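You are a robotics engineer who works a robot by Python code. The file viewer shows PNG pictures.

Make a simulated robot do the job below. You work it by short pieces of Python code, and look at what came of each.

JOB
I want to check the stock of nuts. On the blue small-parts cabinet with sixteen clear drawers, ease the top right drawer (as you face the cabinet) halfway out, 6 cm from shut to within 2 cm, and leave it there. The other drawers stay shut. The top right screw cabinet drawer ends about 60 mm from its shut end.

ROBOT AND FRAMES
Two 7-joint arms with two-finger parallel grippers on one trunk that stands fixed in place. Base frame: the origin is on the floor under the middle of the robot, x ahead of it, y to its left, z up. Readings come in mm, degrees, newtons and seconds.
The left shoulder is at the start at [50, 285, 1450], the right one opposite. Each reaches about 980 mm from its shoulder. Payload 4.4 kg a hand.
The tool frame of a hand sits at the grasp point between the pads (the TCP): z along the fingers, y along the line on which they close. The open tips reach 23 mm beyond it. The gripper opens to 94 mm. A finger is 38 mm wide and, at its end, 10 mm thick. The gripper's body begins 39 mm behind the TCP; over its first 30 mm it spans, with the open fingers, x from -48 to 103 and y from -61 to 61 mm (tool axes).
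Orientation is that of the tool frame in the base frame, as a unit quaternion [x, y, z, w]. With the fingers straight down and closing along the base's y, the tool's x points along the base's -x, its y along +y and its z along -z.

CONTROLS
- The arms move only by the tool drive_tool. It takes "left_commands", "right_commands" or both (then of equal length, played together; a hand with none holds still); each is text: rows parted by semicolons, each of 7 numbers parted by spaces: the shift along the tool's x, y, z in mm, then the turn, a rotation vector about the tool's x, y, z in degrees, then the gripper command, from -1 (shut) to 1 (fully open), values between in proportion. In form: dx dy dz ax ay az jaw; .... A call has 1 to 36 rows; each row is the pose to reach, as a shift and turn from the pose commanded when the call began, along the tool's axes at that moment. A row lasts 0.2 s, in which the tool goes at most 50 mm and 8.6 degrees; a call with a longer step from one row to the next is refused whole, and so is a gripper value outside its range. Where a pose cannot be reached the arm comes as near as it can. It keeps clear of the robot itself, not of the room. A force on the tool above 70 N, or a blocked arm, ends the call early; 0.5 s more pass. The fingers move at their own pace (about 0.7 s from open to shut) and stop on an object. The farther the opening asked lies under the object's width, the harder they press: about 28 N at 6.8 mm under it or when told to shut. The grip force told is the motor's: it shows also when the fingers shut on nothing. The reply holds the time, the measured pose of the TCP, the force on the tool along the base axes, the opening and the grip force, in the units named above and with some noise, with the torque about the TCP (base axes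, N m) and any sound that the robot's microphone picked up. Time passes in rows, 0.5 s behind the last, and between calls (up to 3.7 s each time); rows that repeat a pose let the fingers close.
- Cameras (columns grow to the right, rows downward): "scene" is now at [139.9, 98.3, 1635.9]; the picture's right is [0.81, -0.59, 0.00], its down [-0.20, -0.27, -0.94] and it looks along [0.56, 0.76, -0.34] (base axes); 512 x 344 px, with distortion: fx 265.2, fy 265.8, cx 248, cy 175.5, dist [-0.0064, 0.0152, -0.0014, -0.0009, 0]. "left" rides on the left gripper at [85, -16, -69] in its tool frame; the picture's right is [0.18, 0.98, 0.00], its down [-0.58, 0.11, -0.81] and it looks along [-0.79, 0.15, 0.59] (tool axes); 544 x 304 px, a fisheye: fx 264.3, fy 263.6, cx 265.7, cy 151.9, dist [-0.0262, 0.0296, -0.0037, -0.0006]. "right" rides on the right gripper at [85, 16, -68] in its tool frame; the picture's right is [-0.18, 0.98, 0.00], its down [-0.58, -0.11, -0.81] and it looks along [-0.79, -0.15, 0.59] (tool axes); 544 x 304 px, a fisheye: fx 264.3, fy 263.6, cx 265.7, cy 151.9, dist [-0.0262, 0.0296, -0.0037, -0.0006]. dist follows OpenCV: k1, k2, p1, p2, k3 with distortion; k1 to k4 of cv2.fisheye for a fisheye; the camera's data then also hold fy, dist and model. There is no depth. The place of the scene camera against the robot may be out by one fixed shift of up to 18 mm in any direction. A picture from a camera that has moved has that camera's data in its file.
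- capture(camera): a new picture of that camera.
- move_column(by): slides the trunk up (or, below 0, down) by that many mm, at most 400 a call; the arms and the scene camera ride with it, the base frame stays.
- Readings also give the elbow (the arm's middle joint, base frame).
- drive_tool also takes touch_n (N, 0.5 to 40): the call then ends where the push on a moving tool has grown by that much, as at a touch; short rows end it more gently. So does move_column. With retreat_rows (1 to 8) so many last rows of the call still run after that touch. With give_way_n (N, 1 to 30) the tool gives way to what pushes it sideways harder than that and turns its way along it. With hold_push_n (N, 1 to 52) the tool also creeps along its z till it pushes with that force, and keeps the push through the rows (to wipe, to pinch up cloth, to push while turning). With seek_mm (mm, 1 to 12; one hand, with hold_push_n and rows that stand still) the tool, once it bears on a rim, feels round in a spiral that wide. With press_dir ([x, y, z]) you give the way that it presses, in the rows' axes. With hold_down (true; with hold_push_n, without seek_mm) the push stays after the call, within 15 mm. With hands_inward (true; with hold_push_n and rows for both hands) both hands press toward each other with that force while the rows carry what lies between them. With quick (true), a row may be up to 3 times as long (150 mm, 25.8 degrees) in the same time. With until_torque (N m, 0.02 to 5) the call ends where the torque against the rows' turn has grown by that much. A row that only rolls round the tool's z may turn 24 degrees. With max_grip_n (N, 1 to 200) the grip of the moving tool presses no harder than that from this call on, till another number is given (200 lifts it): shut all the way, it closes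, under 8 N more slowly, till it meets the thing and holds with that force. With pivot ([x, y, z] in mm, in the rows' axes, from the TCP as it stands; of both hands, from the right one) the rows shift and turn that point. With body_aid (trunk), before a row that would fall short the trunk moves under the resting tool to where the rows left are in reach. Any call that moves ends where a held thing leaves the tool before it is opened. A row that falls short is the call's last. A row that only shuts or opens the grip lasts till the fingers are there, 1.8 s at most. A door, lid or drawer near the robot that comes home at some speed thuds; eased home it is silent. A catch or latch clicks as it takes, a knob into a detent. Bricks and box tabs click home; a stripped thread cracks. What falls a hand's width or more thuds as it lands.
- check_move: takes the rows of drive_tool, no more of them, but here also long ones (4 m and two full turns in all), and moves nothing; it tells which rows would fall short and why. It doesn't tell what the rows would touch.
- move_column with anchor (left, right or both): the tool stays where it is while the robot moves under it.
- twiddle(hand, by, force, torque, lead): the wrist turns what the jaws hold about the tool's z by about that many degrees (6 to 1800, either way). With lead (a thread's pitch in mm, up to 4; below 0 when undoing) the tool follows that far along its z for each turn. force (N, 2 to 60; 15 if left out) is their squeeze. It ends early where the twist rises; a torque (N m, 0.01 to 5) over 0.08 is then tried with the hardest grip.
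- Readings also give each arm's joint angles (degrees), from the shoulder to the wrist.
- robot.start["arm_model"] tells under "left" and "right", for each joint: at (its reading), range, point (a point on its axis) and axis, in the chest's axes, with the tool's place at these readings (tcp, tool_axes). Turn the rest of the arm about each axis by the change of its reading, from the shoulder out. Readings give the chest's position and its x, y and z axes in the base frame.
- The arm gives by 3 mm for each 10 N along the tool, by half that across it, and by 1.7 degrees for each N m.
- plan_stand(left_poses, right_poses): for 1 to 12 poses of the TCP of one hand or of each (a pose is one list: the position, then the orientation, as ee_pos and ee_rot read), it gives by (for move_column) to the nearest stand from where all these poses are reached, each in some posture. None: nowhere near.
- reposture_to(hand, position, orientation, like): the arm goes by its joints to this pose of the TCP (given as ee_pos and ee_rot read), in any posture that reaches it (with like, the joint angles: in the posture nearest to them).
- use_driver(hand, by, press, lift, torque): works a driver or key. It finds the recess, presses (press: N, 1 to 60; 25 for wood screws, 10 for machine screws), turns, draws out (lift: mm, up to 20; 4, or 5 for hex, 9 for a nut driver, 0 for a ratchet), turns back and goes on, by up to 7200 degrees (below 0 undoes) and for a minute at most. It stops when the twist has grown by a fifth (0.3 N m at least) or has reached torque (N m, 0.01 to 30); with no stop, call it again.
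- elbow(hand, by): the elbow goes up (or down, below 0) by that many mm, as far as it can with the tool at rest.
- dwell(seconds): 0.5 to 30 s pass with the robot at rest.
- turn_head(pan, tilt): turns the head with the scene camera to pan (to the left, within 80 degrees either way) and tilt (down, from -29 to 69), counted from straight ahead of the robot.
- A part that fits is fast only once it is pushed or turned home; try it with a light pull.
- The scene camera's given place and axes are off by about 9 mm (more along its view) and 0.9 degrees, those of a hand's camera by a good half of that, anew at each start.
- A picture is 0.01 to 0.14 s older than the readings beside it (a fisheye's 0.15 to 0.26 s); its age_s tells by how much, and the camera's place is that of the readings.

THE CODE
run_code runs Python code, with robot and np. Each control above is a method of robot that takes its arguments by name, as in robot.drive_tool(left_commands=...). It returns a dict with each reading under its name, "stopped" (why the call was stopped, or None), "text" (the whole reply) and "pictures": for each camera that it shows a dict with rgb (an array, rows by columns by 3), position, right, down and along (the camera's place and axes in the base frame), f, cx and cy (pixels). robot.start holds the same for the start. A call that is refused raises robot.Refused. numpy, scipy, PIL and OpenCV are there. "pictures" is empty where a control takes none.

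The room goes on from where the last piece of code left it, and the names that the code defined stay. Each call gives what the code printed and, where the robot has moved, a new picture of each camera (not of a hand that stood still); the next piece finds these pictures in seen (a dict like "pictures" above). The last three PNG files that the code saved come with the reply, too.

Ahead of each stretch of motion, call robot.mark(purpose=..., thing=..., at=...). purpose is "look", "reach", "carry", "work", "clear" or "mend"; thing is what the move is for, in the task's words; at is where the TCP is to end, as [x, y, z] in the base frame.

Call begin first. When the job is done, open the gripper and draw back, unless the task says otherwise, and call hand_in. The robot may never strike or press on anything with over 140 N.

Request:
begin()

```text
The code runs in /workdir/runs/start0.
t: 0.0
left_ee_pos: [252.8, 351.5, 1564.0]
left_ee_rot: [0.0, 1.0, 0.0, 0.0]
left_force: [0.7, 0.4, 0.7]
left_moment: [0.01, 0.03, 0.03]
left_grip_width: 94.1
left_gripper_force: 0.2
left_joint angles: [13.5, 113.5, 34.0, 135.4, -38.4, 102.2, -124.1]
left_elbow: [26.8, 667.8, 1627.4]
right_ee_pos: [431.8, 21.6, 1597.9]
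right_ee_rot: [0.0, 1.0, -0.001, 0.0]
right_force: [0.1, -0.3, 0.1]
right_moment: [0.01, 0.03, -0.04]
right_grip_width: 94.0
right_gripper_force: 0.2
right_joint angles: [130.4, 14.4, -91.6, 95.8, 129.8, -94.4, 82.4]
right_elbow: [364.8, -371.6, 1715.8]
trunk travel left (down, up): [-530.0, 34.0]
chest position: [-0.9, -0.5, 1449.9]
chest axes: [[1.0, 0.0, 0.0], [0.0, 1.0, 0.0], [0.0, 0.0, 1.0]]
head pan, tilt: [53.6, 19.8]
at 0 s; pictures: scene, right, left
```

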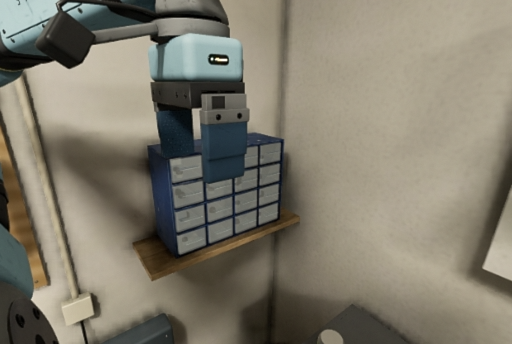

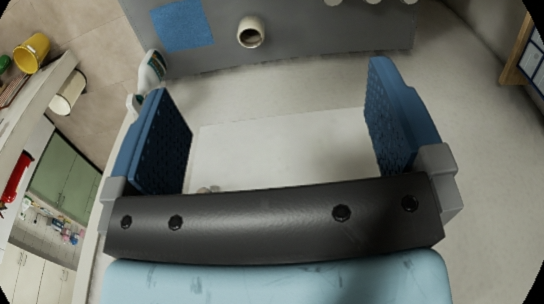

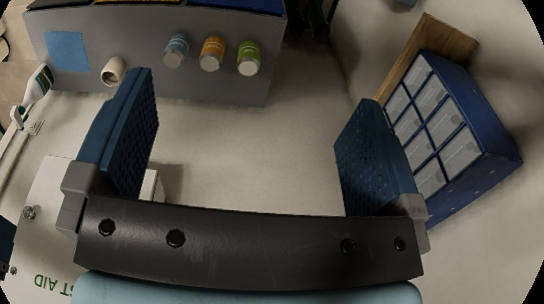

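```python
from PIL import Image
import cv2
s=robot.start
print(s.keys())
for k,p in s['pictures'].items():
    print(k,{a:b for a,b in p.items() if a!='rgb'})
print(s['arm_model'])
def up(p,name,box=None,k=3):
    im=Image.fromarray(p['rgb'])
    if box: im=im.crop(box)
    im=im.resize((im.width*k,im.height*k),Image.BICUBIC); im.save(name)
up(s['pictures']['scene'],'a.png',(120,110,320,300),5)
up(s['pictures']['left'],'b.png',(344,0,544,250),4)
```

```text
dict_keys(['stopped', 'text', 't', 'left_ee_pos', 'left_ee_rot', 'left_force', 'left_moment', 'left_grip_width', 'left_gripper_force', 'left_joint angles', 'left_elbow', 'right_ee_pos', 'right_ee_rot', 'right_force', 'right_moment', 'right_grip_width', 'right_gripper_force', 'right_joint angles', 'right_elbow', 'trunk travel left (down, up)', 'chest position', 'chest axes', 'head pan, tilt', 'pictures', 'arm_model'])
scene {'position': array([ 139.9,   98.3, 1635.9]), 'right': array([ 0.8052, -0.593 ,  0.    ]), 'down': array([-0.2006, -0.2723, -0.9411]), 'along': array([ 0.5581,  0.7577, -0.3382]), 'f': 265.2, 'cx': 248.0, 'cy': 175.5, 'fy': 265.8, 'dist': array([-0.0064,  0.0152, -0.0014, -0.0009,  0.    ]), 'model': 'radial', 'age_s': 0.045}
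right {'position': array([ 348. ,   35.2, 1665.9]), 'right': array([0.1848, 0.9828, 0.002 ]), 'down': array([ 0.5801, -0.1107,  0.8069]), 'along': array([ 0.7932, -0.148 , -0.5906]), 'f': 264.3, 'cx': 265.7, 'cy': 151.9, 'fy': 263.6, 'dist': array([-0.0262,  0.0296, -0.0037, -0.0006]), 'model': 'fisheye', 'age_s': 0.194}
left {'position': array([ 164.8,  335.8, 1632.6]), 'right': array([-0.1852,  0.9827,  0.0025]), 'down': array([0.5819, 0.1075, 0.8061]), 'along': array([ 0.792 ,  0.1508, -0.5917]), 'f': 264.3, 'cx': 265.7, 'cy': 151.9, 'fy': 263.6, 'dist': array([-0.0262,  0.0296, -0.0037, -0.0006]), 'model': 'fisheye', 'age_s': 0.227}
{'left': {'at': [13.52, 113.48, 34.04, 135.43, -38.45, 102.15, -124.07], 'range': [[-66.0, 170.0], [-23.0, 147.0], [-147.0, 147.0], [2.0, 144.0], [-164.0, 164.0], [-115.0, 115.0], [-172.0, 172.0]], 'point': [[50.0, 209.4, 0.0], [50.0, 285.0, 0.0], [38.3, 400.6, 48.8], [24.6, 665.8, 176.6], [103.1, 571.8, 218.8], [252.1, 351.5, 276.0], [252.0, 351.5, 221.0]], 'axis': [[0.0, -1.0, 0.0], [0.9723, 0.0, 0.2337], [0.0931, -0.9172, -0.3874], [0.722, 0.3301, -0.6081], [-0.5475, 0.8099, -0.2103], [0.8285, 0.56, -0.0003], [0.0004, 0.0, 1.0]], 'slides': [False, False, False, False, False, False, False], 'tcp': [252.0, 351.5, 114.0], 'tool_axes': [[-1.0, 0.0003, 0.0004], [0.0003, 1.0, 0.0], [-0.0004, 0.0, -1.0]]}, 'right': {'at': [130.35, 14.45, -91.57, 95.81, 129.78, -94.38, 82.4], 'range': [[-66.0, 170.0], [-23.0, 147.0], [-147.0, 147.0], [2.0, 144.0], [-164.0, 164.0], [-115.0, 115.0], [-172.0, 172.0]], 'point': [[50.0, -209.4, 0.0], [50.0, -285.0, 0.0], [143.0, -316.4, 79.0], [364.1, -370.4, 266.2], [396.1, -247.0, 288.7], [432.0, 21.9, 309.5], [432.0, 21.9, 254.5]], 'axis': [[0.0, -1.0, 0.0], [0.6475, 0.0, -0.7621], [0.738, -0.2495, 0.627], [-0.6421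, 0.0264, 0.7662], [0.132, 0.9883, 0.0765], [0.9912, -0.1324, 0.0001], [0.0001, 0.0002, -1.0]], 'slides': [False, False, False, False, False, False, False], 'tcp': [432.0, 21.9, 147.5], 'tool_axes': [[-1.0, 0.0002, -0.0001], [0.0002, 1.0, 0.0002], [0.0001, 0.0002, -1.0]]}}
at 0 s; pictures: a.png, b.png
```

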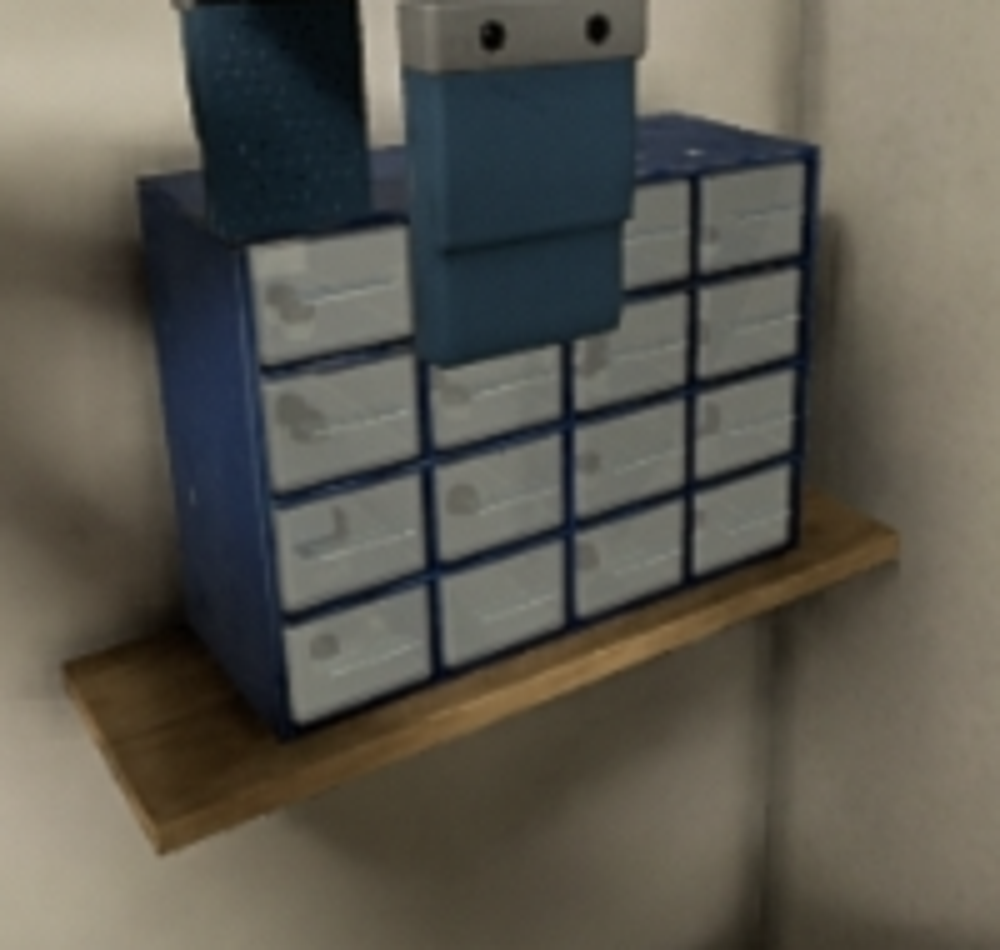

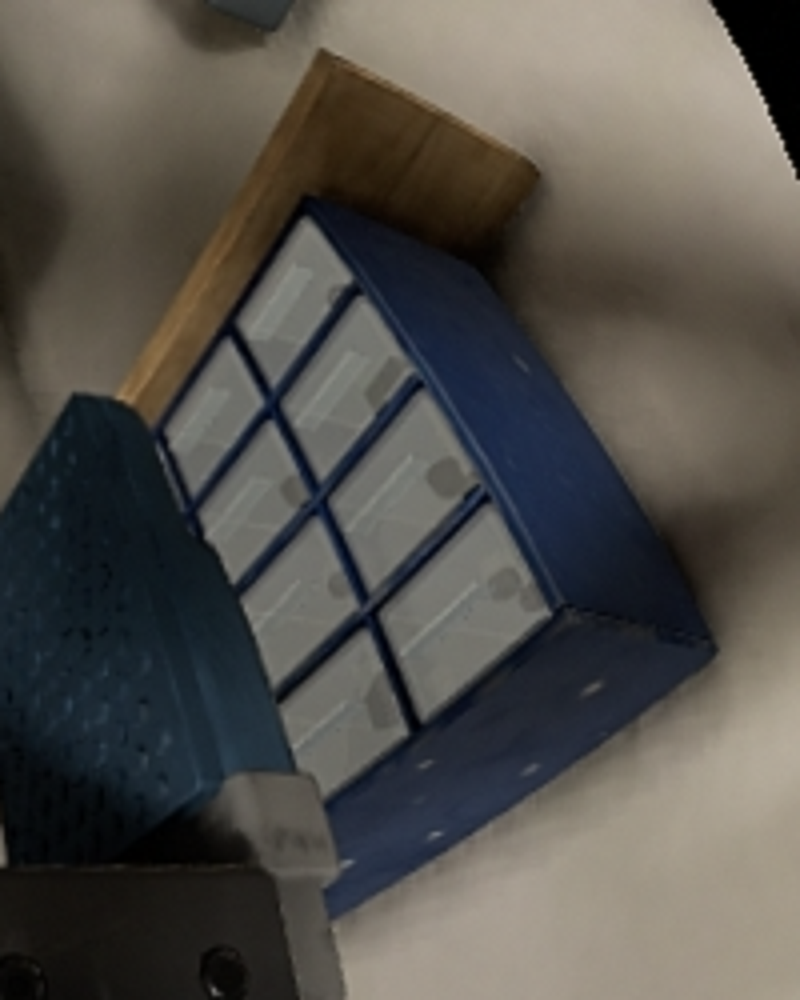

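```python
from scipy.spatial.transform import Rotation as Rot
from scipy.optimize import least_squares
def Kof(p): return np.array([[p['f'],0,p['cx']],[0,p['fy'],p['cy']],[0,0,1.]])
def Rof(p): return np.array([p['right'],p['down'],p['along']],float)
def ray(p,uv):
    a=np.array(uv,float).reshape(1,1,2)
    if p['model']=='fisheye': n=cv2.fisheye.undistortPoints(a,Kof(p),np.array(p['dist'],float))
    else: n=cv2.undistortPoints(a,Kof(p),np.array(p['dist'],float))
    d=Rof(p).T@np.array([n[0,0,0],n[0,0,1],1]); return np.array(p['position'],float),d/np.linalg.norm(d)
def proj(p,X):
    X=np.atleast_2d(np.array(X,float)); c=(X-p['position'])@Rof(p).T
    if p['model']=='fisheye':
        r=np.hypot(c[:,0],c[:,1]); th=np.arctan2(r,c[:,2]); k=p['dist']
        td=th*(1+k[0]*th**2+k[1]*th**4+k[2]*th**6+k[3]*th**8)
        return np.c_[p['cx']+p['f']*td*c[:,0]/r,p['cy']+p['fy']*td*c[:,1]/r]
    uv,_=cv2.projectPoints(c,np.zeros(3),np.zeros(3),Kof(p),np.array(p['dist'],float)); return uv[:,0]
def tri(*rs):
    A=np.zeros((3,3));b=np.zeros(3)
    for o,d in rs:
        M=np.eye(3)-np.outer(d,d);A+=M;b+=M@o
    X=np.linalg.solve(A,b); return X,[round(float(np.linalg.norm(np.cross(X-o,d))),1) for o,d in rs]
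S0=s['pictures']['scene'];L0=s['pictures']['left'];R0=s['pictures']['right']
def cp(xy,off,k): return (off[0]+(xy[0]+.5)/k-.5, off[1]+(xy[1]+.5)/k-.5)
pairs={'ftl':((243,243),(563,607)),'fbl':((283,742),(306,197)),'btl':((138,180),(718,650)),'sh_fl':((160,830),(330,55)),'sh_bl':((64,665),(540,172)),
'g11':((422,345),(367,610)),'g12':((428,462),(318,503)),'g13':((435,573),(272,408))}
for k,(a,b) in pairs.items():
    X,e=tri(ray(S0,cp(a,(120,110),5)),ray(L0,cp(b,(344,0),4)));print(k,X.round(1),e)
up(R0,'c.png',(464,0,544,110),8)
up(S0,'d.png',None,2)
```

```text
ftl [ 345.6  705.8 1457. ] [4.5, 4.5]
fbl [ 346.7  716.1 1168.7] [1.1, 1.1]
btl [ 338.7  837.6 1465.2] [2.0, 2.0]
sh_fl [ 265.6  679.8 1172.7] [1.0, 1.0]
sh_bl [ 266.6  858.7 1173.4] [1.2, 1.2]
g11 [ 445.1  717.1 1381.6] [1.4, 1.4]
g12 [ 445.   716.3 1312.6] [0.2, 0.2]
g13 [ 446.3  718.2 1240.2] [0.0, 0.0]
at 0 s; pictures: c.png, d.png
```

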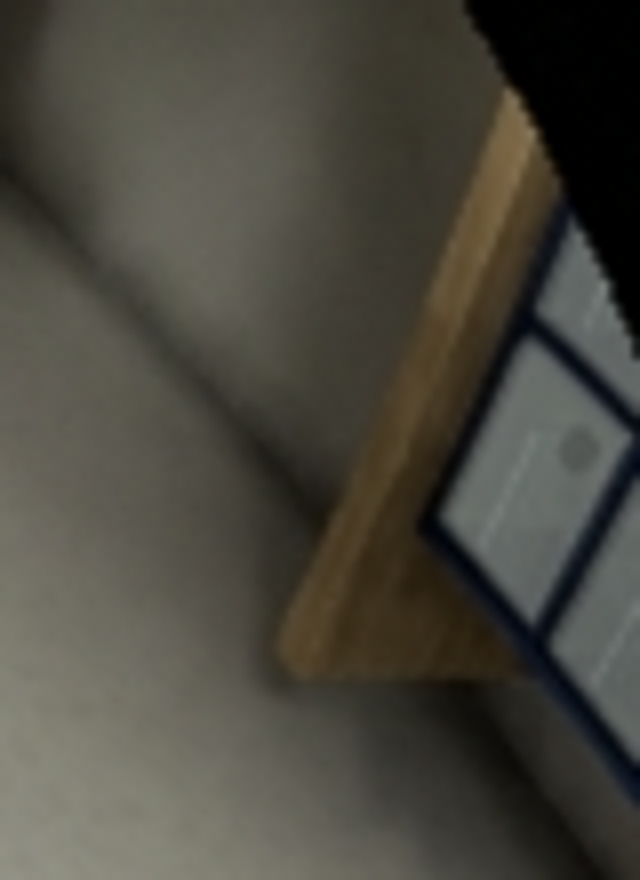

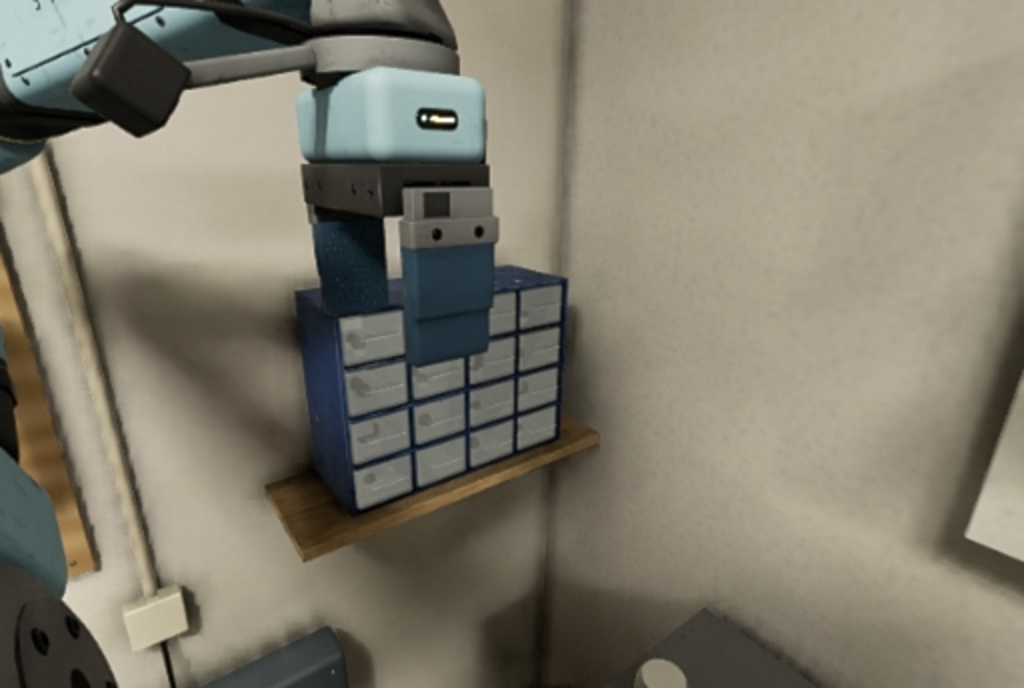

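```python
obs=[]
for (c,r),xy in {(1,1):(422,345),(1,2):(428,462),(1,3):(435,573),(2,2):(568,420),(2,3):(571,526),(3,1):(693,285),(3,2):(692,388),(3,3):(691,489),(4,1):(806,260),(4,2):(801,360),(4,3):(796,455),(3,4):(690,582),(2,4):(572,628),(1,4):(438,680),(4,4):(793,543)}.items():
    obs.append((S0,c,r,cp(xy,(120,110),5)))
for (c,r),xy in {(1,1):(367,610),(1,2):(318,503),(1,3):(272,408),(1,4):(229,326),(2,3):(193,518),(2,4):(158,432)}.items():
    obs.append((L0,c,r,cp(xy,(344,0),4)))
for (c,r),xy in {(4,4):(428,525),(3,4):(528,318),(4,3):(540,645)}.items():
    obs.append((R0,c,r,cp(xy,(464,0),8)))
def G(q,c,r,out=0):
    x,y,z,yaw,px,pz=q[:6]
    u=np.array([np.cos(yaw),np.sin(yaw),0]); n=np.array([np.sin(yaw),-np.cos(yaw),0])
    return np.array([x,y,z])+u*px*c-np.array([0,0,pz*r])+n*out
f=lambda q:np.concatenate([proj(p,G(q,c,r))[0]-uv for p,c,r,uv in obs])
r=least_squares(f,[345,715,1455,0,100,72]);q=r.x;print(q,np.degrees(q[3]),r.fun.round(1))
print('top right centre',G(q,3.5,.5))
def hit(p,uv,ax,v):
    o,d=ray(p,uv);return o+d*(v-o[ax])/d[ax]
print('corner',hit(S0,(284,100),1,858),hit(S0,(272,300),1,858))
print('shelf fr',tri(ray(S0,cp((898,533),(120,110),5)),ray(R0,cp((298,680),(464,0),8))))
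# handle of top-left drawer
print(tri(ray(S0,cp((312,305),(120,110),5)),ray(L0,cp((478,582),(344,0),4))))
print(tri(ray(S0,cp((398,286),(120,110),5)),ray(L0,cp((405,655),(344,0),4))))
```

```text
[ 3.50645300e+02  7.17467765e+02  1.45280728e+03 -1.30327061e-02
  9.38654460e+01  7.02991907e+01] -0.7467190524064743 [-0.4  0.2 -0.2  0.2 -0.2 -0.  -0.1  0.8 -0.3  0.4 -0.1 -0.1 -0.2  0.3
 -0.3 -0.2 -0.3 -0.1 -0.1 -0.3  0.  -0.5 -0.3 -0.1 -0.1 -0.4  0.4 -0.8
 -0.2 -0.2 -0.1  0.9  0.  -0.2  0.  -0.2  0.1  0.2 -0.8 -0.7 -0.1  0.4
 -0.  -0.1 -0.7 -0.3 -0.6  0.6]
top right centre [ 679.14646082  713.18626304 1417.65768816]
corner [ 869.34937342  858.         1564.37618644] [848.38211915 858.         606.60140671]
shelf fr (array([ 810.65304318,  689.40882537, 1163.01998093]), [1.2, 1.2])
(array([ 380.68227247,  713.10551289, 1416.91695905]), [4.0, 4.0])
(array([ 428.87592351,  709.0264493 , 1420.03986197]), [2.1, 2.1])
at 0 s; pictures: none, as the robot has not moved
```

```python
def avg(cam,n=8):
    ps=[robot.capture(camera=cam)['pictures'][cam] for i in range(n)]
    p=dict(ps[-1]); p['f32']=np.mean([x['rgb'].astype(np.float32) for x in ps],0); p['rgb']=p['f32'].round().astype(np.uint8)
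    for k in ('position','right','down','along'): p[k]=np.mean([x[k] for x in ps],0)
    return p
def enh(p,name,box,k,lo=None,hi=None):
    a=p.get('f32',p['rgb']).astype(np.float32)[box[1]:box[3],box[0]:box[2]]
    a=cv2.resize(a,None,fx=k,fy=k,interpolation=cv2.INTER_CUBIC)
    if lo is None: lo,hi=np.percentile(a,[2,99.5])
    Image.fromarray(np.clip((a-lo)/(hi-lo)*255,0,255).astype(np.uint8)).save(name)
S1=avg('scene',5);L1=avg('left',5)
enh(S1,'a.png',(160,130,295,265),8,70,170)
enh(L1,'b.png',(380,40,500,210),7,50,140)
```

```text
at 0 s; pictures: a.png, b.png
```

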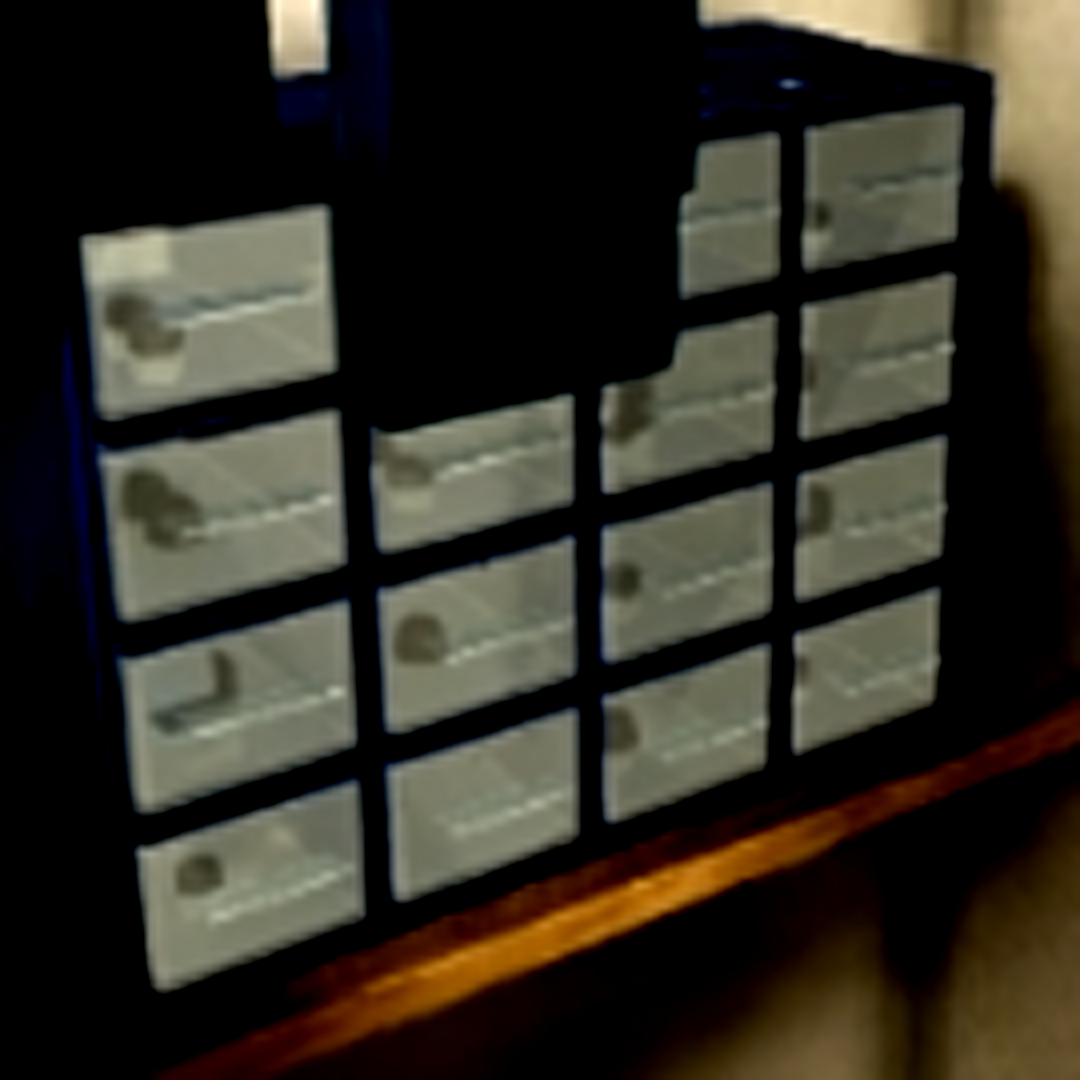

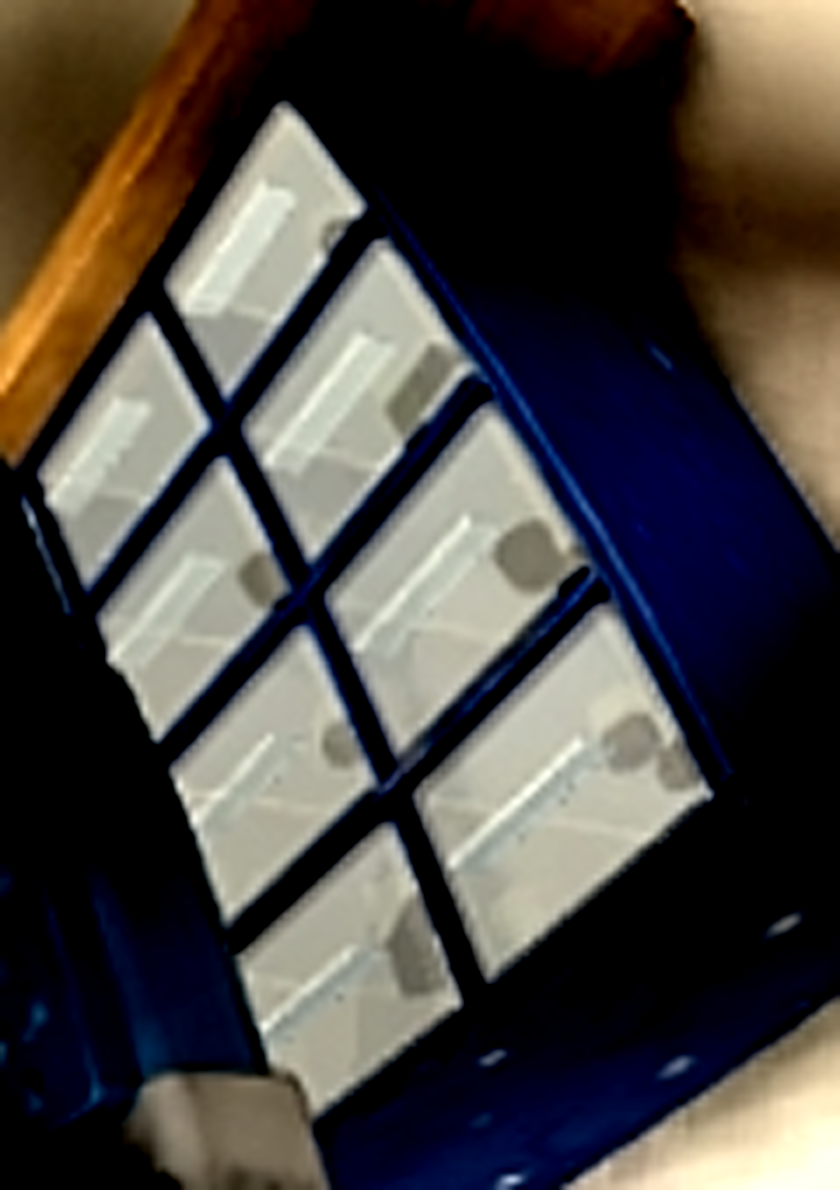

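```python
# tab fit: half width w, stand-out d, height offset h
to=[(L1,0,3,-1,1,(270,180)),(L1,0,3,-1,0,(297,195)),(L1,0,3,1,1,(185,298)),(L1,0,3,1,0,(213,318)),
    (L1,0,2,-1,1,(362,333)),(L1,0,2,-1,0,(395,345)),(L1,0,2,1,1,(264,458)),(L1,0,2,1,0,(295,474)),
    (L1,0,1,-1,1,(470,515)),(L1,0,1,1,1,(355,648)),(L1,0,0,-1,1,(584,738)),(L1,0,0,1,1,(450,866)),
    (S1,3,1,1,1,(955,347)),(S1,3,1,-1,1,(860,368)),(S1,0,2,-1,1,(185,738)),(S1,0,2,1,1,(343,690)),(S1,0,3,-1,1,(208,920)),(S1,1,2,-1,1,(445,660))]
def ft(v):
    w,d,h,d0=v;o=[]
    for p,c,r,sg,fr,xy in to:
        uv=cp(xy,(380,40),7) if p is L1 else cp(xy,(160,130),8)
        o.append(proj(p,G(q,c+.5+sg*w/q[4],r+.5,d0+fr*d)+[0,0,h])[0]-uv)
    return np.concatenate(o)
r=least_squares(ft,[28,14,0,0]);print(r.x,r.fun.round(1))
def rows_to(p0,R0_,p1,R1_,n,j0,j1,ease=True):
    out=[];rv=(R0_.inv()*R1_).as_rotvec()
    for i in range(1,n+1):
        t=i/n; u=(1-np.cos(np.pi*t))/2 if ease else t
        d=R0_.inv().apply((np.array(p1)-p0)*u)
        out.append(' '.join('%.2f'%x for x in [*d,*np.degrees(rv*u)])+' %.3f'%(j0+(j1-j0)*u))
    return '; '.join(out)
p0=np.array(s['left_ee_pos']);Q0=Rot.from_quat(s['left_ee_rot'])
Qg=Rot.from_matrix(np.array([[-1,0,0],[0,0,1],[0,1,0]]).T)
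p1=np.array([679,625,1418.])
cmd=rows_to(p0,Q0,p1,Qg,19,1,-0.3)
print(robot.check_move(left_commands=cmd)['text'])
d=Q0.inv().apply(np.array([679,692,1418.])-p0)
print(robot.check_move(left_commands=cmd+'; %.1f %.1f %.1f -90 0 0 -0.3'%tuple(d))['text'])
print(cmd)
```

```text
[26.51549039 12.69450888  3.3495481   3.50360489] [-0.4  0.6 -0.   0.  -0.2  1.7  0.   0.1  0.2  0.3 -0.2  0.1  0.3  0.9
  0.1 -0.2 -0.1  0.4 -0.1 -0.  -0.2 -0.1 -0.4 -0.3 -0.1  0.1 -0.8  0.7
  0.9  0.4 -0.7  0.8  0.1  0.2 -0.5  0.5]
every row is in reach
every row is in reach
-2.91 1.87 1.00 -0.61 0.00 0.00 0.991; -11.55 7.41 3.96 -2.44 0.00 0.00 0.965; -25.68 16.48 8.80 -5.42 0.00 0.00 0.922; -44.93 28.84 15.39 -9.49 0.00 0.00 0.863; -68.77 44.13 23.56 -14.52 0.00 0.00 0.790; -96.55 61.95 33.07 -20.39 0.00 0.00 0.706; -127.50 81.82 43.68 -26.92 0.00 0.00 0.611; -160.79 103.18 55.08 -33.95 0.00 0.00 0.510; -195.50 125.46 66.97 -41.28 0.00 0.00 0.404; -230.70 148.04 79.03 -48.72 0.00 0.00 0.296; -265.41 170.32 90.92 -56.05 0.00 0.00 0.190; -298.70 191.68 102.32 -63.08 0.00 0.00 0.089; -329.65 211.55 112.93 -69.61 0.00 0.00 -0.006; -357.43 229.37 122.44 -75.48 0.00 0.00 -0.090; -381.27 244.66 130.61 -80.51 0.00 0.00 -0.163; -400.52 257.02 137.20 -84.58 0.00 0.00 -0.222; -414.65 266.09 142.04 -87.56 0.00 0.00 -0.265; -423.29 271.63 145.00 -89.39 0.00 0.00 -0.291; -426.20 273.50 146.00 -90.00 0.00 0.00 -0.300
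at 0 s; pictures: scene
```

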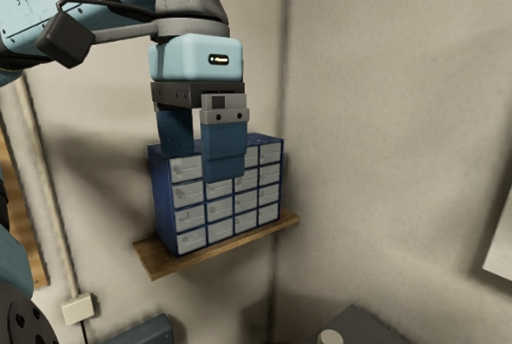

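```python
p1=np.array([679,632,1420.])
robot.mark(purpose="reach",thing="top right drawer of the blue small-parts cabinet",at=p1.tolist())
r1=robot.drive_tool(left_commands=rows_to(p0,Q0,p1,Qg,19,1,-0.3));print(r1['text'])
```

```text
t: 4.3
left_ee_pos: [678.2, 631.3, 1420.5]
left_ee_rot: [-0.001, 0.706, 0.708, -0.001]
left_force: [-0.4, -0.4, -0.2]
left_moment: [0.01, -0.01, 0.0]
left_grip_width: 33.9
left_gripper_force: 0.0
left_joint angles: [-54.7, 145.2, 18.6, 79.7, -128.1, 99.1, -144.6]
left_elbow: [341.5, 517.3, 1634.6]
right_ee_pos: [431.8, 21.2, 1597.9]
right_ee_rot: [0.0, 1.0, -0.001, 0.0]
right_force: [-0.6, 0.0, 0.0]
right_moment: [0.0, -0.04, 0.03]
right_grip_width: 94.0
right_gripper_force: 0.2
right_joint angles: [130.3, 14.5, -91.6, 95.8, 129.8, -94.4, 82.4]
right_elbow: [364.5, -370.8, 1718.8]
left joints allow a turn about the tool's z of: [20.0, -330.0]
trunk travel left (down, up): [-530.0, 34.0]
chest position: [-1.0, -0.8, 1450.1]
chest axes: [[1.0, 0.0, 0.0001], [0.0, 1.0, 0.0003], [-0.0001, -0.0003, 1.0]]
head pan, tilt: [53.6, 19.8]
at 4 s; pictures: scene, left
```

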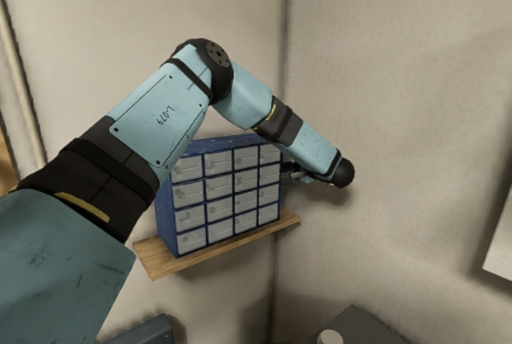

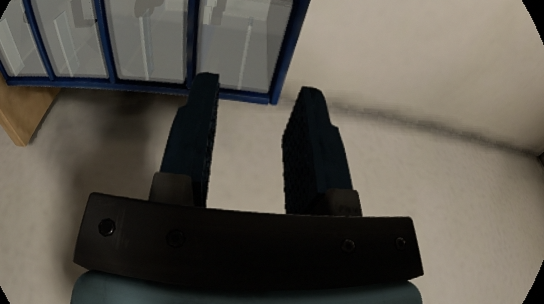

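```python
L2=avg('left',6);S2=avg('scene',6)
print({a:b for a,b in L2.items() if a not in('rgb','f32')})
enh(L2,'a.png',(0,0,340,140),4,0,150)
enh(L2,'b.png',(110,0,330,120),6,50,130)
enh(S2,'c.png',(160,120,360,270),6,0,190)
for c,r_ in [(4,0),(4,1),(4,2),(4,3),(4,4),(3.5,.5)]: print(c,r_,proj(L2,G(q,c,r_)).round(1))
```

```text
{'position': array([ 591.1,  562. , 1403.9]), 'right': array([-0.1835, -0.0031,  0.983 ]), 'down': array([ 0.583 , -0.8055,  0.1064]), 'along': array([0.7915, 0.5926, 0.1496]), 'f': 264.3, 'cx': 265.7, 'cy': 151.9, 'fy': 263.6, 'dist': array([-0.0262,  0.0296, -0.0037, -0.0006]), 'model': 'fisheye', 'age_s': 0.228}
4 0 [[294.9 104.2]]
4 1 [[204.7  92.9]]
4 2 [[120.4  86.1]]
4 3 [[54.2 83.5]]
4 4 [[ 5.3 83. ]]
3.5 0.5 [[260.9  45.8]]
at 4 s; pictures: a.png, b.png, c.png
```

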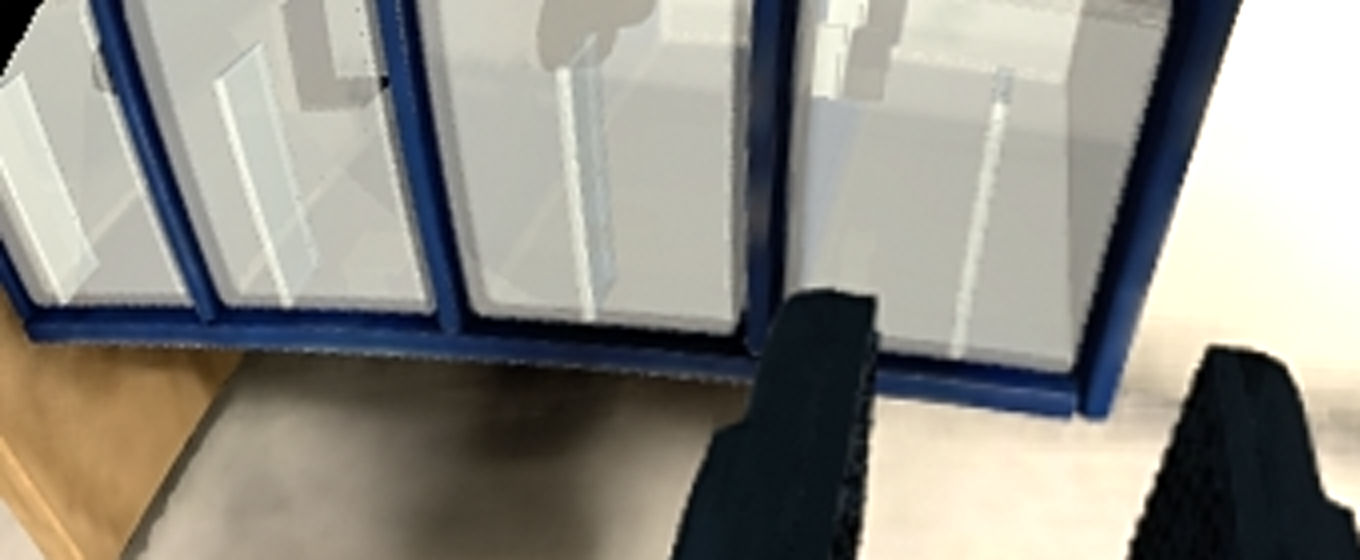

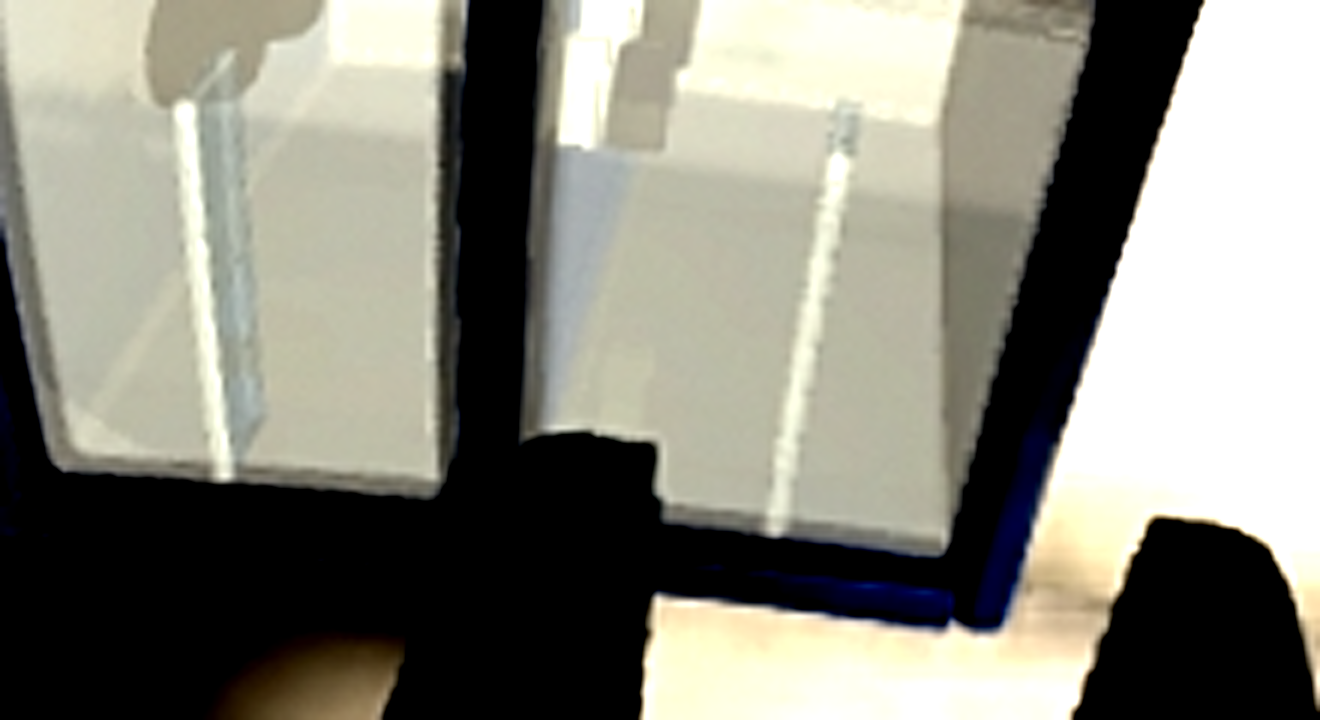

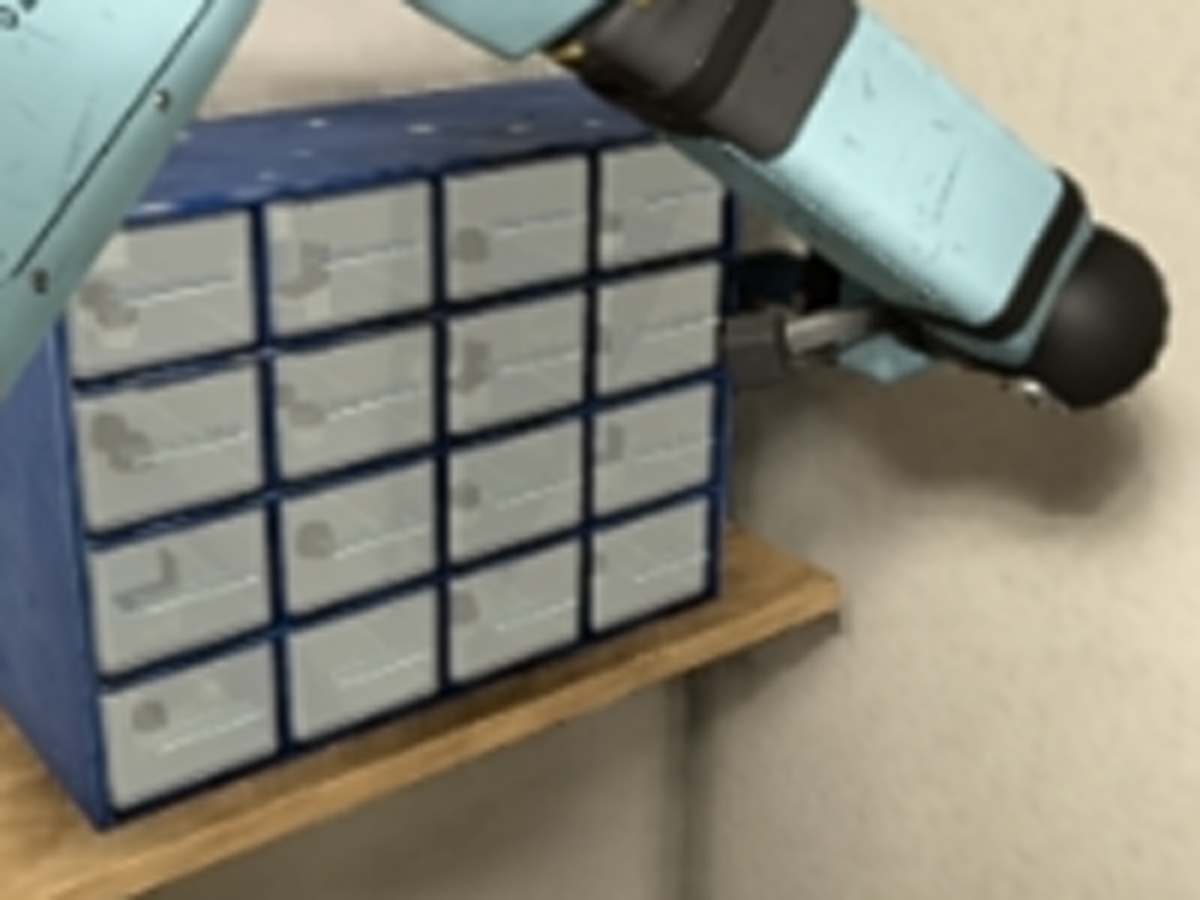

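```python
def tool(r): return np.array(r['left_ee_pos']),Rot.from_quat(r['left_ee_rot'])
pa,Qa=tool(s);pb,Qb=tool(r1)
print('tips pred L2',proj(L2,pb+Qb.apply([[19,-16.95,23],[19,16.95,23]])).round(1),'obs',cp((877,297),(0,0),4),cp((1208,347),(0,0),4))
print('tips pred L1',proj(L1,pa+Qa.apply([[19,-47,23],[19,47,23],[-19,-47,23],[-19,47,23]])).round(1))
print('cam in tool',Qa.inv().apply(L1['position']-pa),Qb.inv().apply(L2['position']-pb))
enh(L1,'a.png',(60,50,440,230),4,0,110)
enh(L2,'b.png',(140,60,380,230),6,0,70)
```

```text
tips pred L2 [[235.1  70.8]
 [311.2  82.4]] obs (218.875, 73.875) (301.625, 86.375)
tips pred L1 [[164.6  66.6]
 [366.8  96. ]
 [170.7 124. ]
 [337.7 143.5]]
cam in tool [ 88.  -15.7 -68.6] [ 87.29575674 -16.40424326 -69.100012  ]
at 4 s; pictures: a.png, b.png
```

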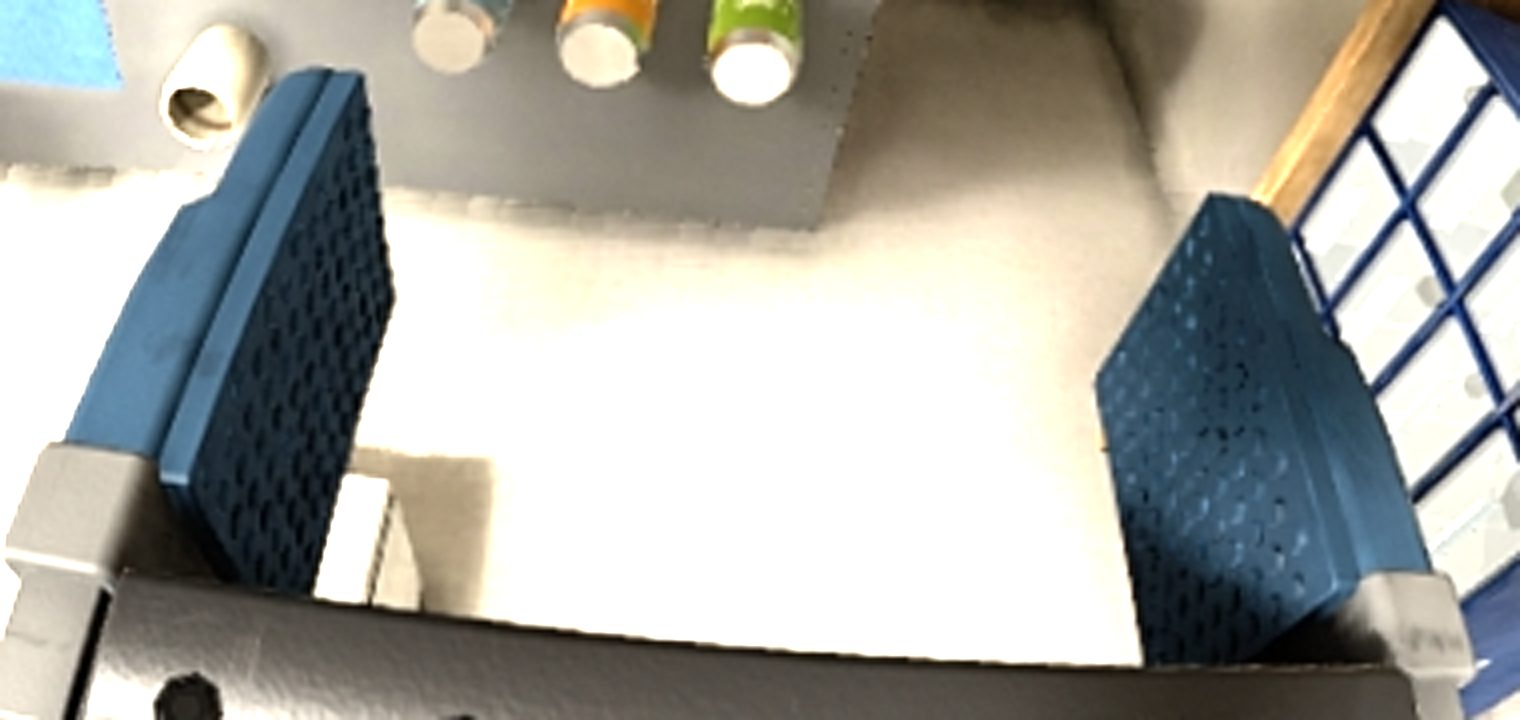

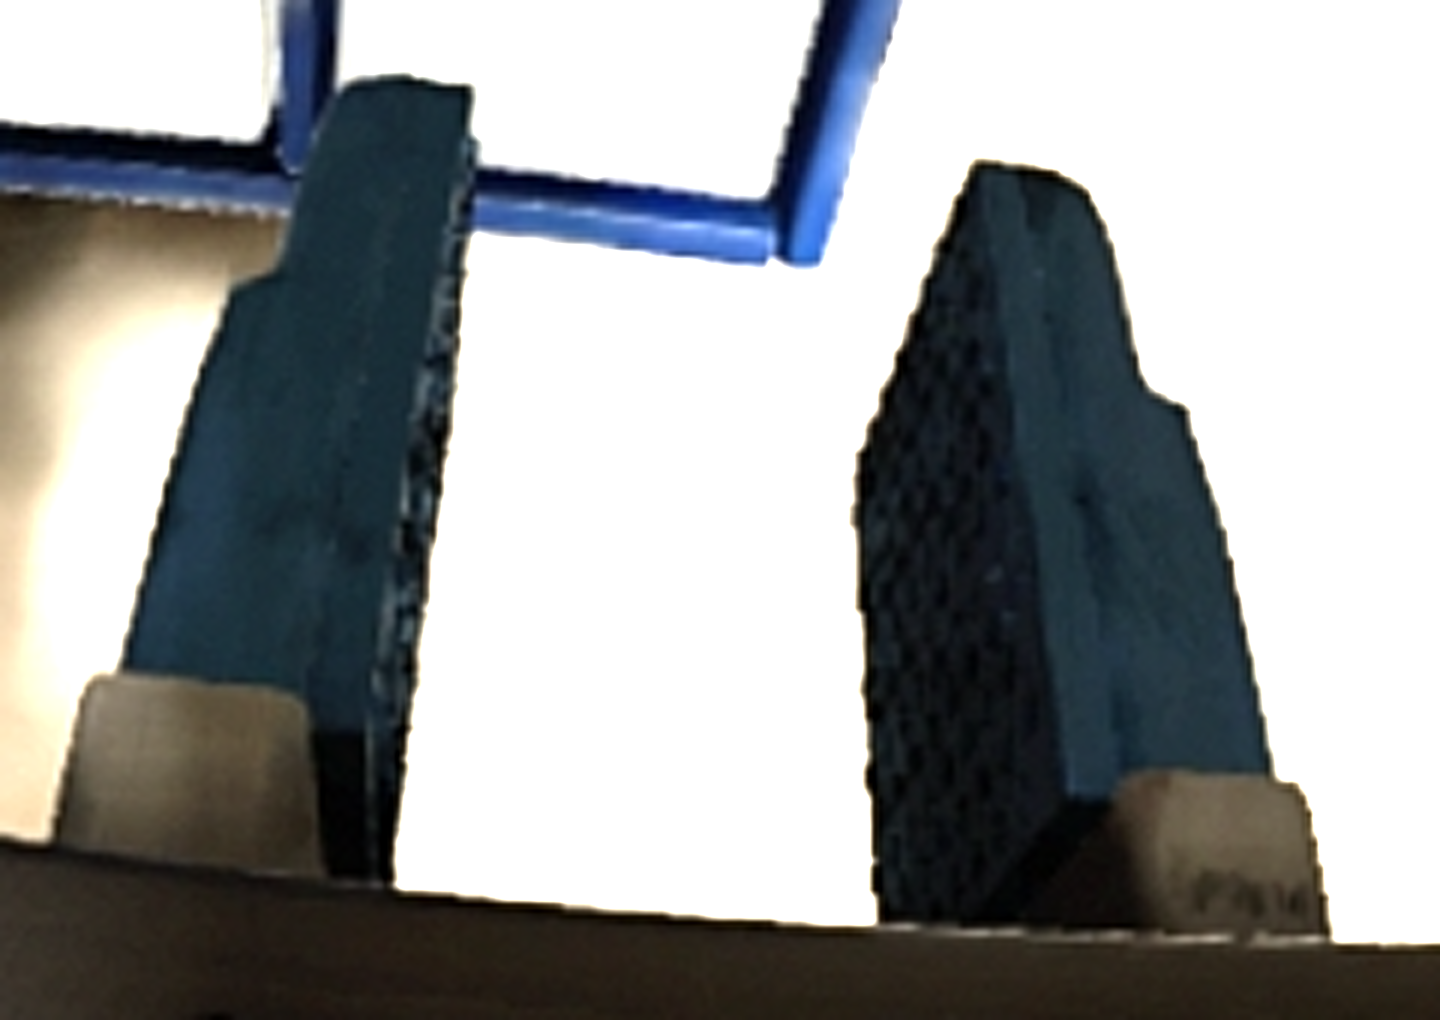

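```python
def adj(p,e):
    R=Rof(p);o=dict(p);o['position']=np.array(p['position'])+R.T@e[:3]
    R2=Rot.from_rotvec(np.radians(e[3:6])).as_matrix()@R
    o['right'],o['down'],o['along']=R2;return o
tabs=[(('L1' if p is L1 else 'S'),c,r_,sg,fr,cp(xy,(380,40),7) if p is L1 else cp(xy,(160,130),8)) for p,c,r_,sg,fr,xy in to]
for r_,sg,fr,xy in [(0,-1,1,(1000,104)),(0,1,1,(957,357)),(0,-1,0,(1004,67)),(1,-1,1,(563,68)),(1,1,1,(589,320)),(1,-1,0,(590,35)),(1,1,0,(610,275)),(2,-1,1,(220,80)),(2,1,1,(287,306)),(2,-1,0,(256,45)),(2,1,0,(313,262)),(3,1,1,(62,302)),(3,-1,0,(16,75)),(3,1,0,(93,263))]:
    tabs.append(('L2',3,r_,sg,fr,cp(xy,(0,0),4)))
grid=[(('S' if p is S0 else 'L1' if p is L0 else 'R'),c,r_,uv,0) for p,c,r_,uv in obs]
grid+=[('L2',4,1,cp((758,352),(0,0),4),0),('L2',4,2,cp((451,333),(0,0),4),0),('L2',4,3,cp((207,321),(0,0),4),0)]
tips=[('L1',(19,-47,23),cp((362,73),(60,50),4)),('L1',(19,47,23),cp((1211,194),(60,50),4)),('L1',(-19,-47,23),cp((395,296),(60,50),4)),('L1',(-19,47,23),cp((1096,382),(60,50),4)),
('L2',(19,-16.7,23),cp((472,87),(140,60),6)),('L2',(19,16.7,23),cp((973,161),(140,60),6)),('L2',(-19,16.7,23),cp((857,460),(140,60),6))]
def fb(v):
    qq=v[:6];w,d,h,d0=v[6:10];eL,eS,eR=v[10:16],v[16:22],v[22:28];gap,tipx=v[28:30]
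    C={'L1':adj(L1,eL),'L2':adj(L2,eL),'S':adj(S1,eS),'R':adj(R0,eR)};o=[]
    for k,c,r_,uv,_ in grid:o.append((proj(C[k],G(qq,c,r_))[0]-uv)/(1. if k=='L2' else .5))
    for k,c,r_,sg,fr,uv in tabs:o.append((proj(C[k],G(qq,c+.5+sg*w/qq[4],r_+.5,d0+fr*d)+[0,0,h])[0]-uv)/.7)
    for k,t,uv in tips:
        P,Q=(pa,Qa) if k=='L1' else (pb,Qb)
        t=np.array(t,float);t[1]+=np.sign(t[1])*gap;t[0]+=np.sign(t[0])*tipx
        o.append((proj(C[k],P+Q.apply(t))[0]-uv)/1.2)
    o+=[eL/[3,3,3,.4,.4,.4],eS/[9,9,10,.6,.6,.6],eR/[3,3,3,.4,.4,.4],[gap/1,tipx/1]]
    return np.concatenate(o)
v0=np.r_[q,26,13,3,2,np.zeros(20)]
rb=least_squares(fb,v0,x_scale='jac');v=rb.x
np.set_printoptions(suppress=True,linewidth=160)
print(v.round(2),np.degrees(v[3]));print(rb.fun.round(1))
cov=np.linalg.inv(rb.jac.T@rb.jac)
T=lambda v:np.r_[G(v,3.5,.5,v[9])+[0,0,v[8]],G(v,3.5,.5,v[9]+v[7])+[0,0,v[8]]]
print(T(v).round(1),np.std([T(x) for x in np.random.multivariate_normal(v,cov,300)],0).round(1),np.degrees(cov[3,3]**.5))
print('in tool',Qb.inv().apply(T(v).reshape(2,3)-pb))
```

```text
[ 351.46  736.38 1444.11    0.     97.87   72.91   27.06   14.06    5.96    4.37    4.13   -0.69    2.28   -0.16   -0.46    0.21   -2.73    7.87    0.06
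   -0.31    0.18    0.35   -0.98    0.41    0.47    0.13    0.17    0.01    1.42   -0.9 ] 0.08912932412076509
[-0.4 -0.1 -0.2  0.3 -0.6  0.2  0.2  1.5 -0.3  1.   0.5 -0.3  0.1  0.5 -0.3 -0.2  0.  -0.3  0.1 -0.5  0.3 -0.7 -0.6  0.3 -0.2 -0.3  0.4 -0.9 -0.2  0.   0.4
  0.7  0.4 -1.4  0.1 -1.3  0.  -0.5 -1.4 -1.6 -0.1  0.5  0.9 -0.3 -0.8 -0.9 -0.3  1.3 -0.2  0.9  1.2 -0.2  2.2  0.3 -1.1  0.7 -0.1  0.  -0.4  2.1  0.4  0.
  0.   0.3 -0.   0.2  0.5  1.1  0.8 -0.3 -0.1  0.7  0.3  0.1  0.   0.3  0.1 -0.   0.6 -0.6 -0.   0.1  1.6 -0.3 -1.   0.4  0.3 -0.1  0.  -0.2  0.4 -0.3 -0.
 -0.7  0.3  0.5 -1.  -0.1 -0.4 -0.5 -0.1 -0.3 -0.2  0.4 -1.6 -0.2 -0.5 -0.7 -0.1  0.   0.9  0.7  0.2 -0.   0.7 -0.3  0.3  0.7 -0.5  0.9 -1.5  0.7 -0.7  0.3
 -0.8 -0.2  1.6 -0.9  1.  -1.   0.7  0.3  1.4 -0.2  0.8 -0.4 -1.1  0.5 -0.3  0.9  0.  -0.5  0.3  0.6 -0.3  0.1  0.2  0.3  0.4  0.   1.4 -0.9]
[ 694.   732.5 1413.6  694.   718.5 1413.6] [1.2 1.5 0.4 1.2 1.3 0.4] 0.29274920794106796
in tool [[-16.09098155  -7.17407074 101.17354325]
 [-16.07308458  -7.13430799  87.1174375 ]]
at 4 s; pictures: none, as the robot has not moved
```

```python
def fmt(rows): return '; '.join(' '.join('%.3f'%x for x in r_) for r_ in rows)
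ez=lambda t:(1-np.cos(np.pi*min(1,t)))/2
n=7
rows=[[-15.7*ez(i/5),-7.0*ez(i/5),64*ez(i/n),0,0,0,-0.3-0.2*ez(i/n)] for i in range(1,n+1)]
print(robot.check_move(left_commands=fmt(rows+[[-15.7,-7,77,0,0,0,-.5],[-15.7,-7,17,0,0,0,-.5],[-15.7,-7,-50,0,0,0,-.5]]))['text'])
robot.mark(purpose="reach",thing="tab of the top right drawer",at=[694,707,1413.6])
r2=robot.drive_tool(left_commands=fmt(rows));print(r2['text'])
L3=avg('left',6)
enh(L3,'a.png',(100,0,400,200),5,0,140)
C3=adj(L3,v[10:16])
for sg in(-1,1):
  for fr in (0,1): print(sg,fr,((proj(C3,G(v,3.5+sg*v[6]/v[4],.5,v[9]+fr*v[7])+[0,0,v[8]])[0]-[100,0]+.5)*5).round())
```

```text
every row is in reach
t: 6.1
left_ee_pos: [694.9, 696.1, 1413.6]
left_ee_rot: [-0.002, 0.706, 0.708, -0.001]
left_force: [-0.2, -0.2, -0.4]
left_moment: [0.03, 0.01, 0.01]
left_grip_width: 24.8
left_gripper_force: 0.1
left_joint angles: [-57.9, 143.4, 16.9, 70.7, -129.8, 91.6, -147.5]
left_elbow: [348.8, 528.9, 1615.6]
right_ee_pos: [432.0, 21.4, 1597.9]
right_ee_rot: [0.0, 1.0, -0.001, 0.0]
right_force: [0.5, 0.4, 0.3]
right_moment: [0.0, -0.02, 0.01]
right_grip_width: 94.0
right_gripper_force: 0.1
right_joint angles: [130.4, 14.4, -91.5, 95.8, 129.8, -94.4, 82.4]
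right_elbow: [363.5, -369.5, 1716.2]
left joints allow a turn about the tool's z of: [20.0, -330.0]
trunk travel left (down, up): [-530.0, 34.0]
chest position: [-0.8, -0.7, 1449.6]
chest axes: [[1.0, 0.0, -0.0001], [0.0, 1.0, 0.0001], [0.0001, -0.0001, 1.0]]
head pan, tilt: [53.6, 19.8]
-1 0 [830. 238.]
-1 1 [830. 325.]
1 0 [741. 635.]
1 1 [736. 730.]
at 6 s; pictures: scene, left, a.png
```

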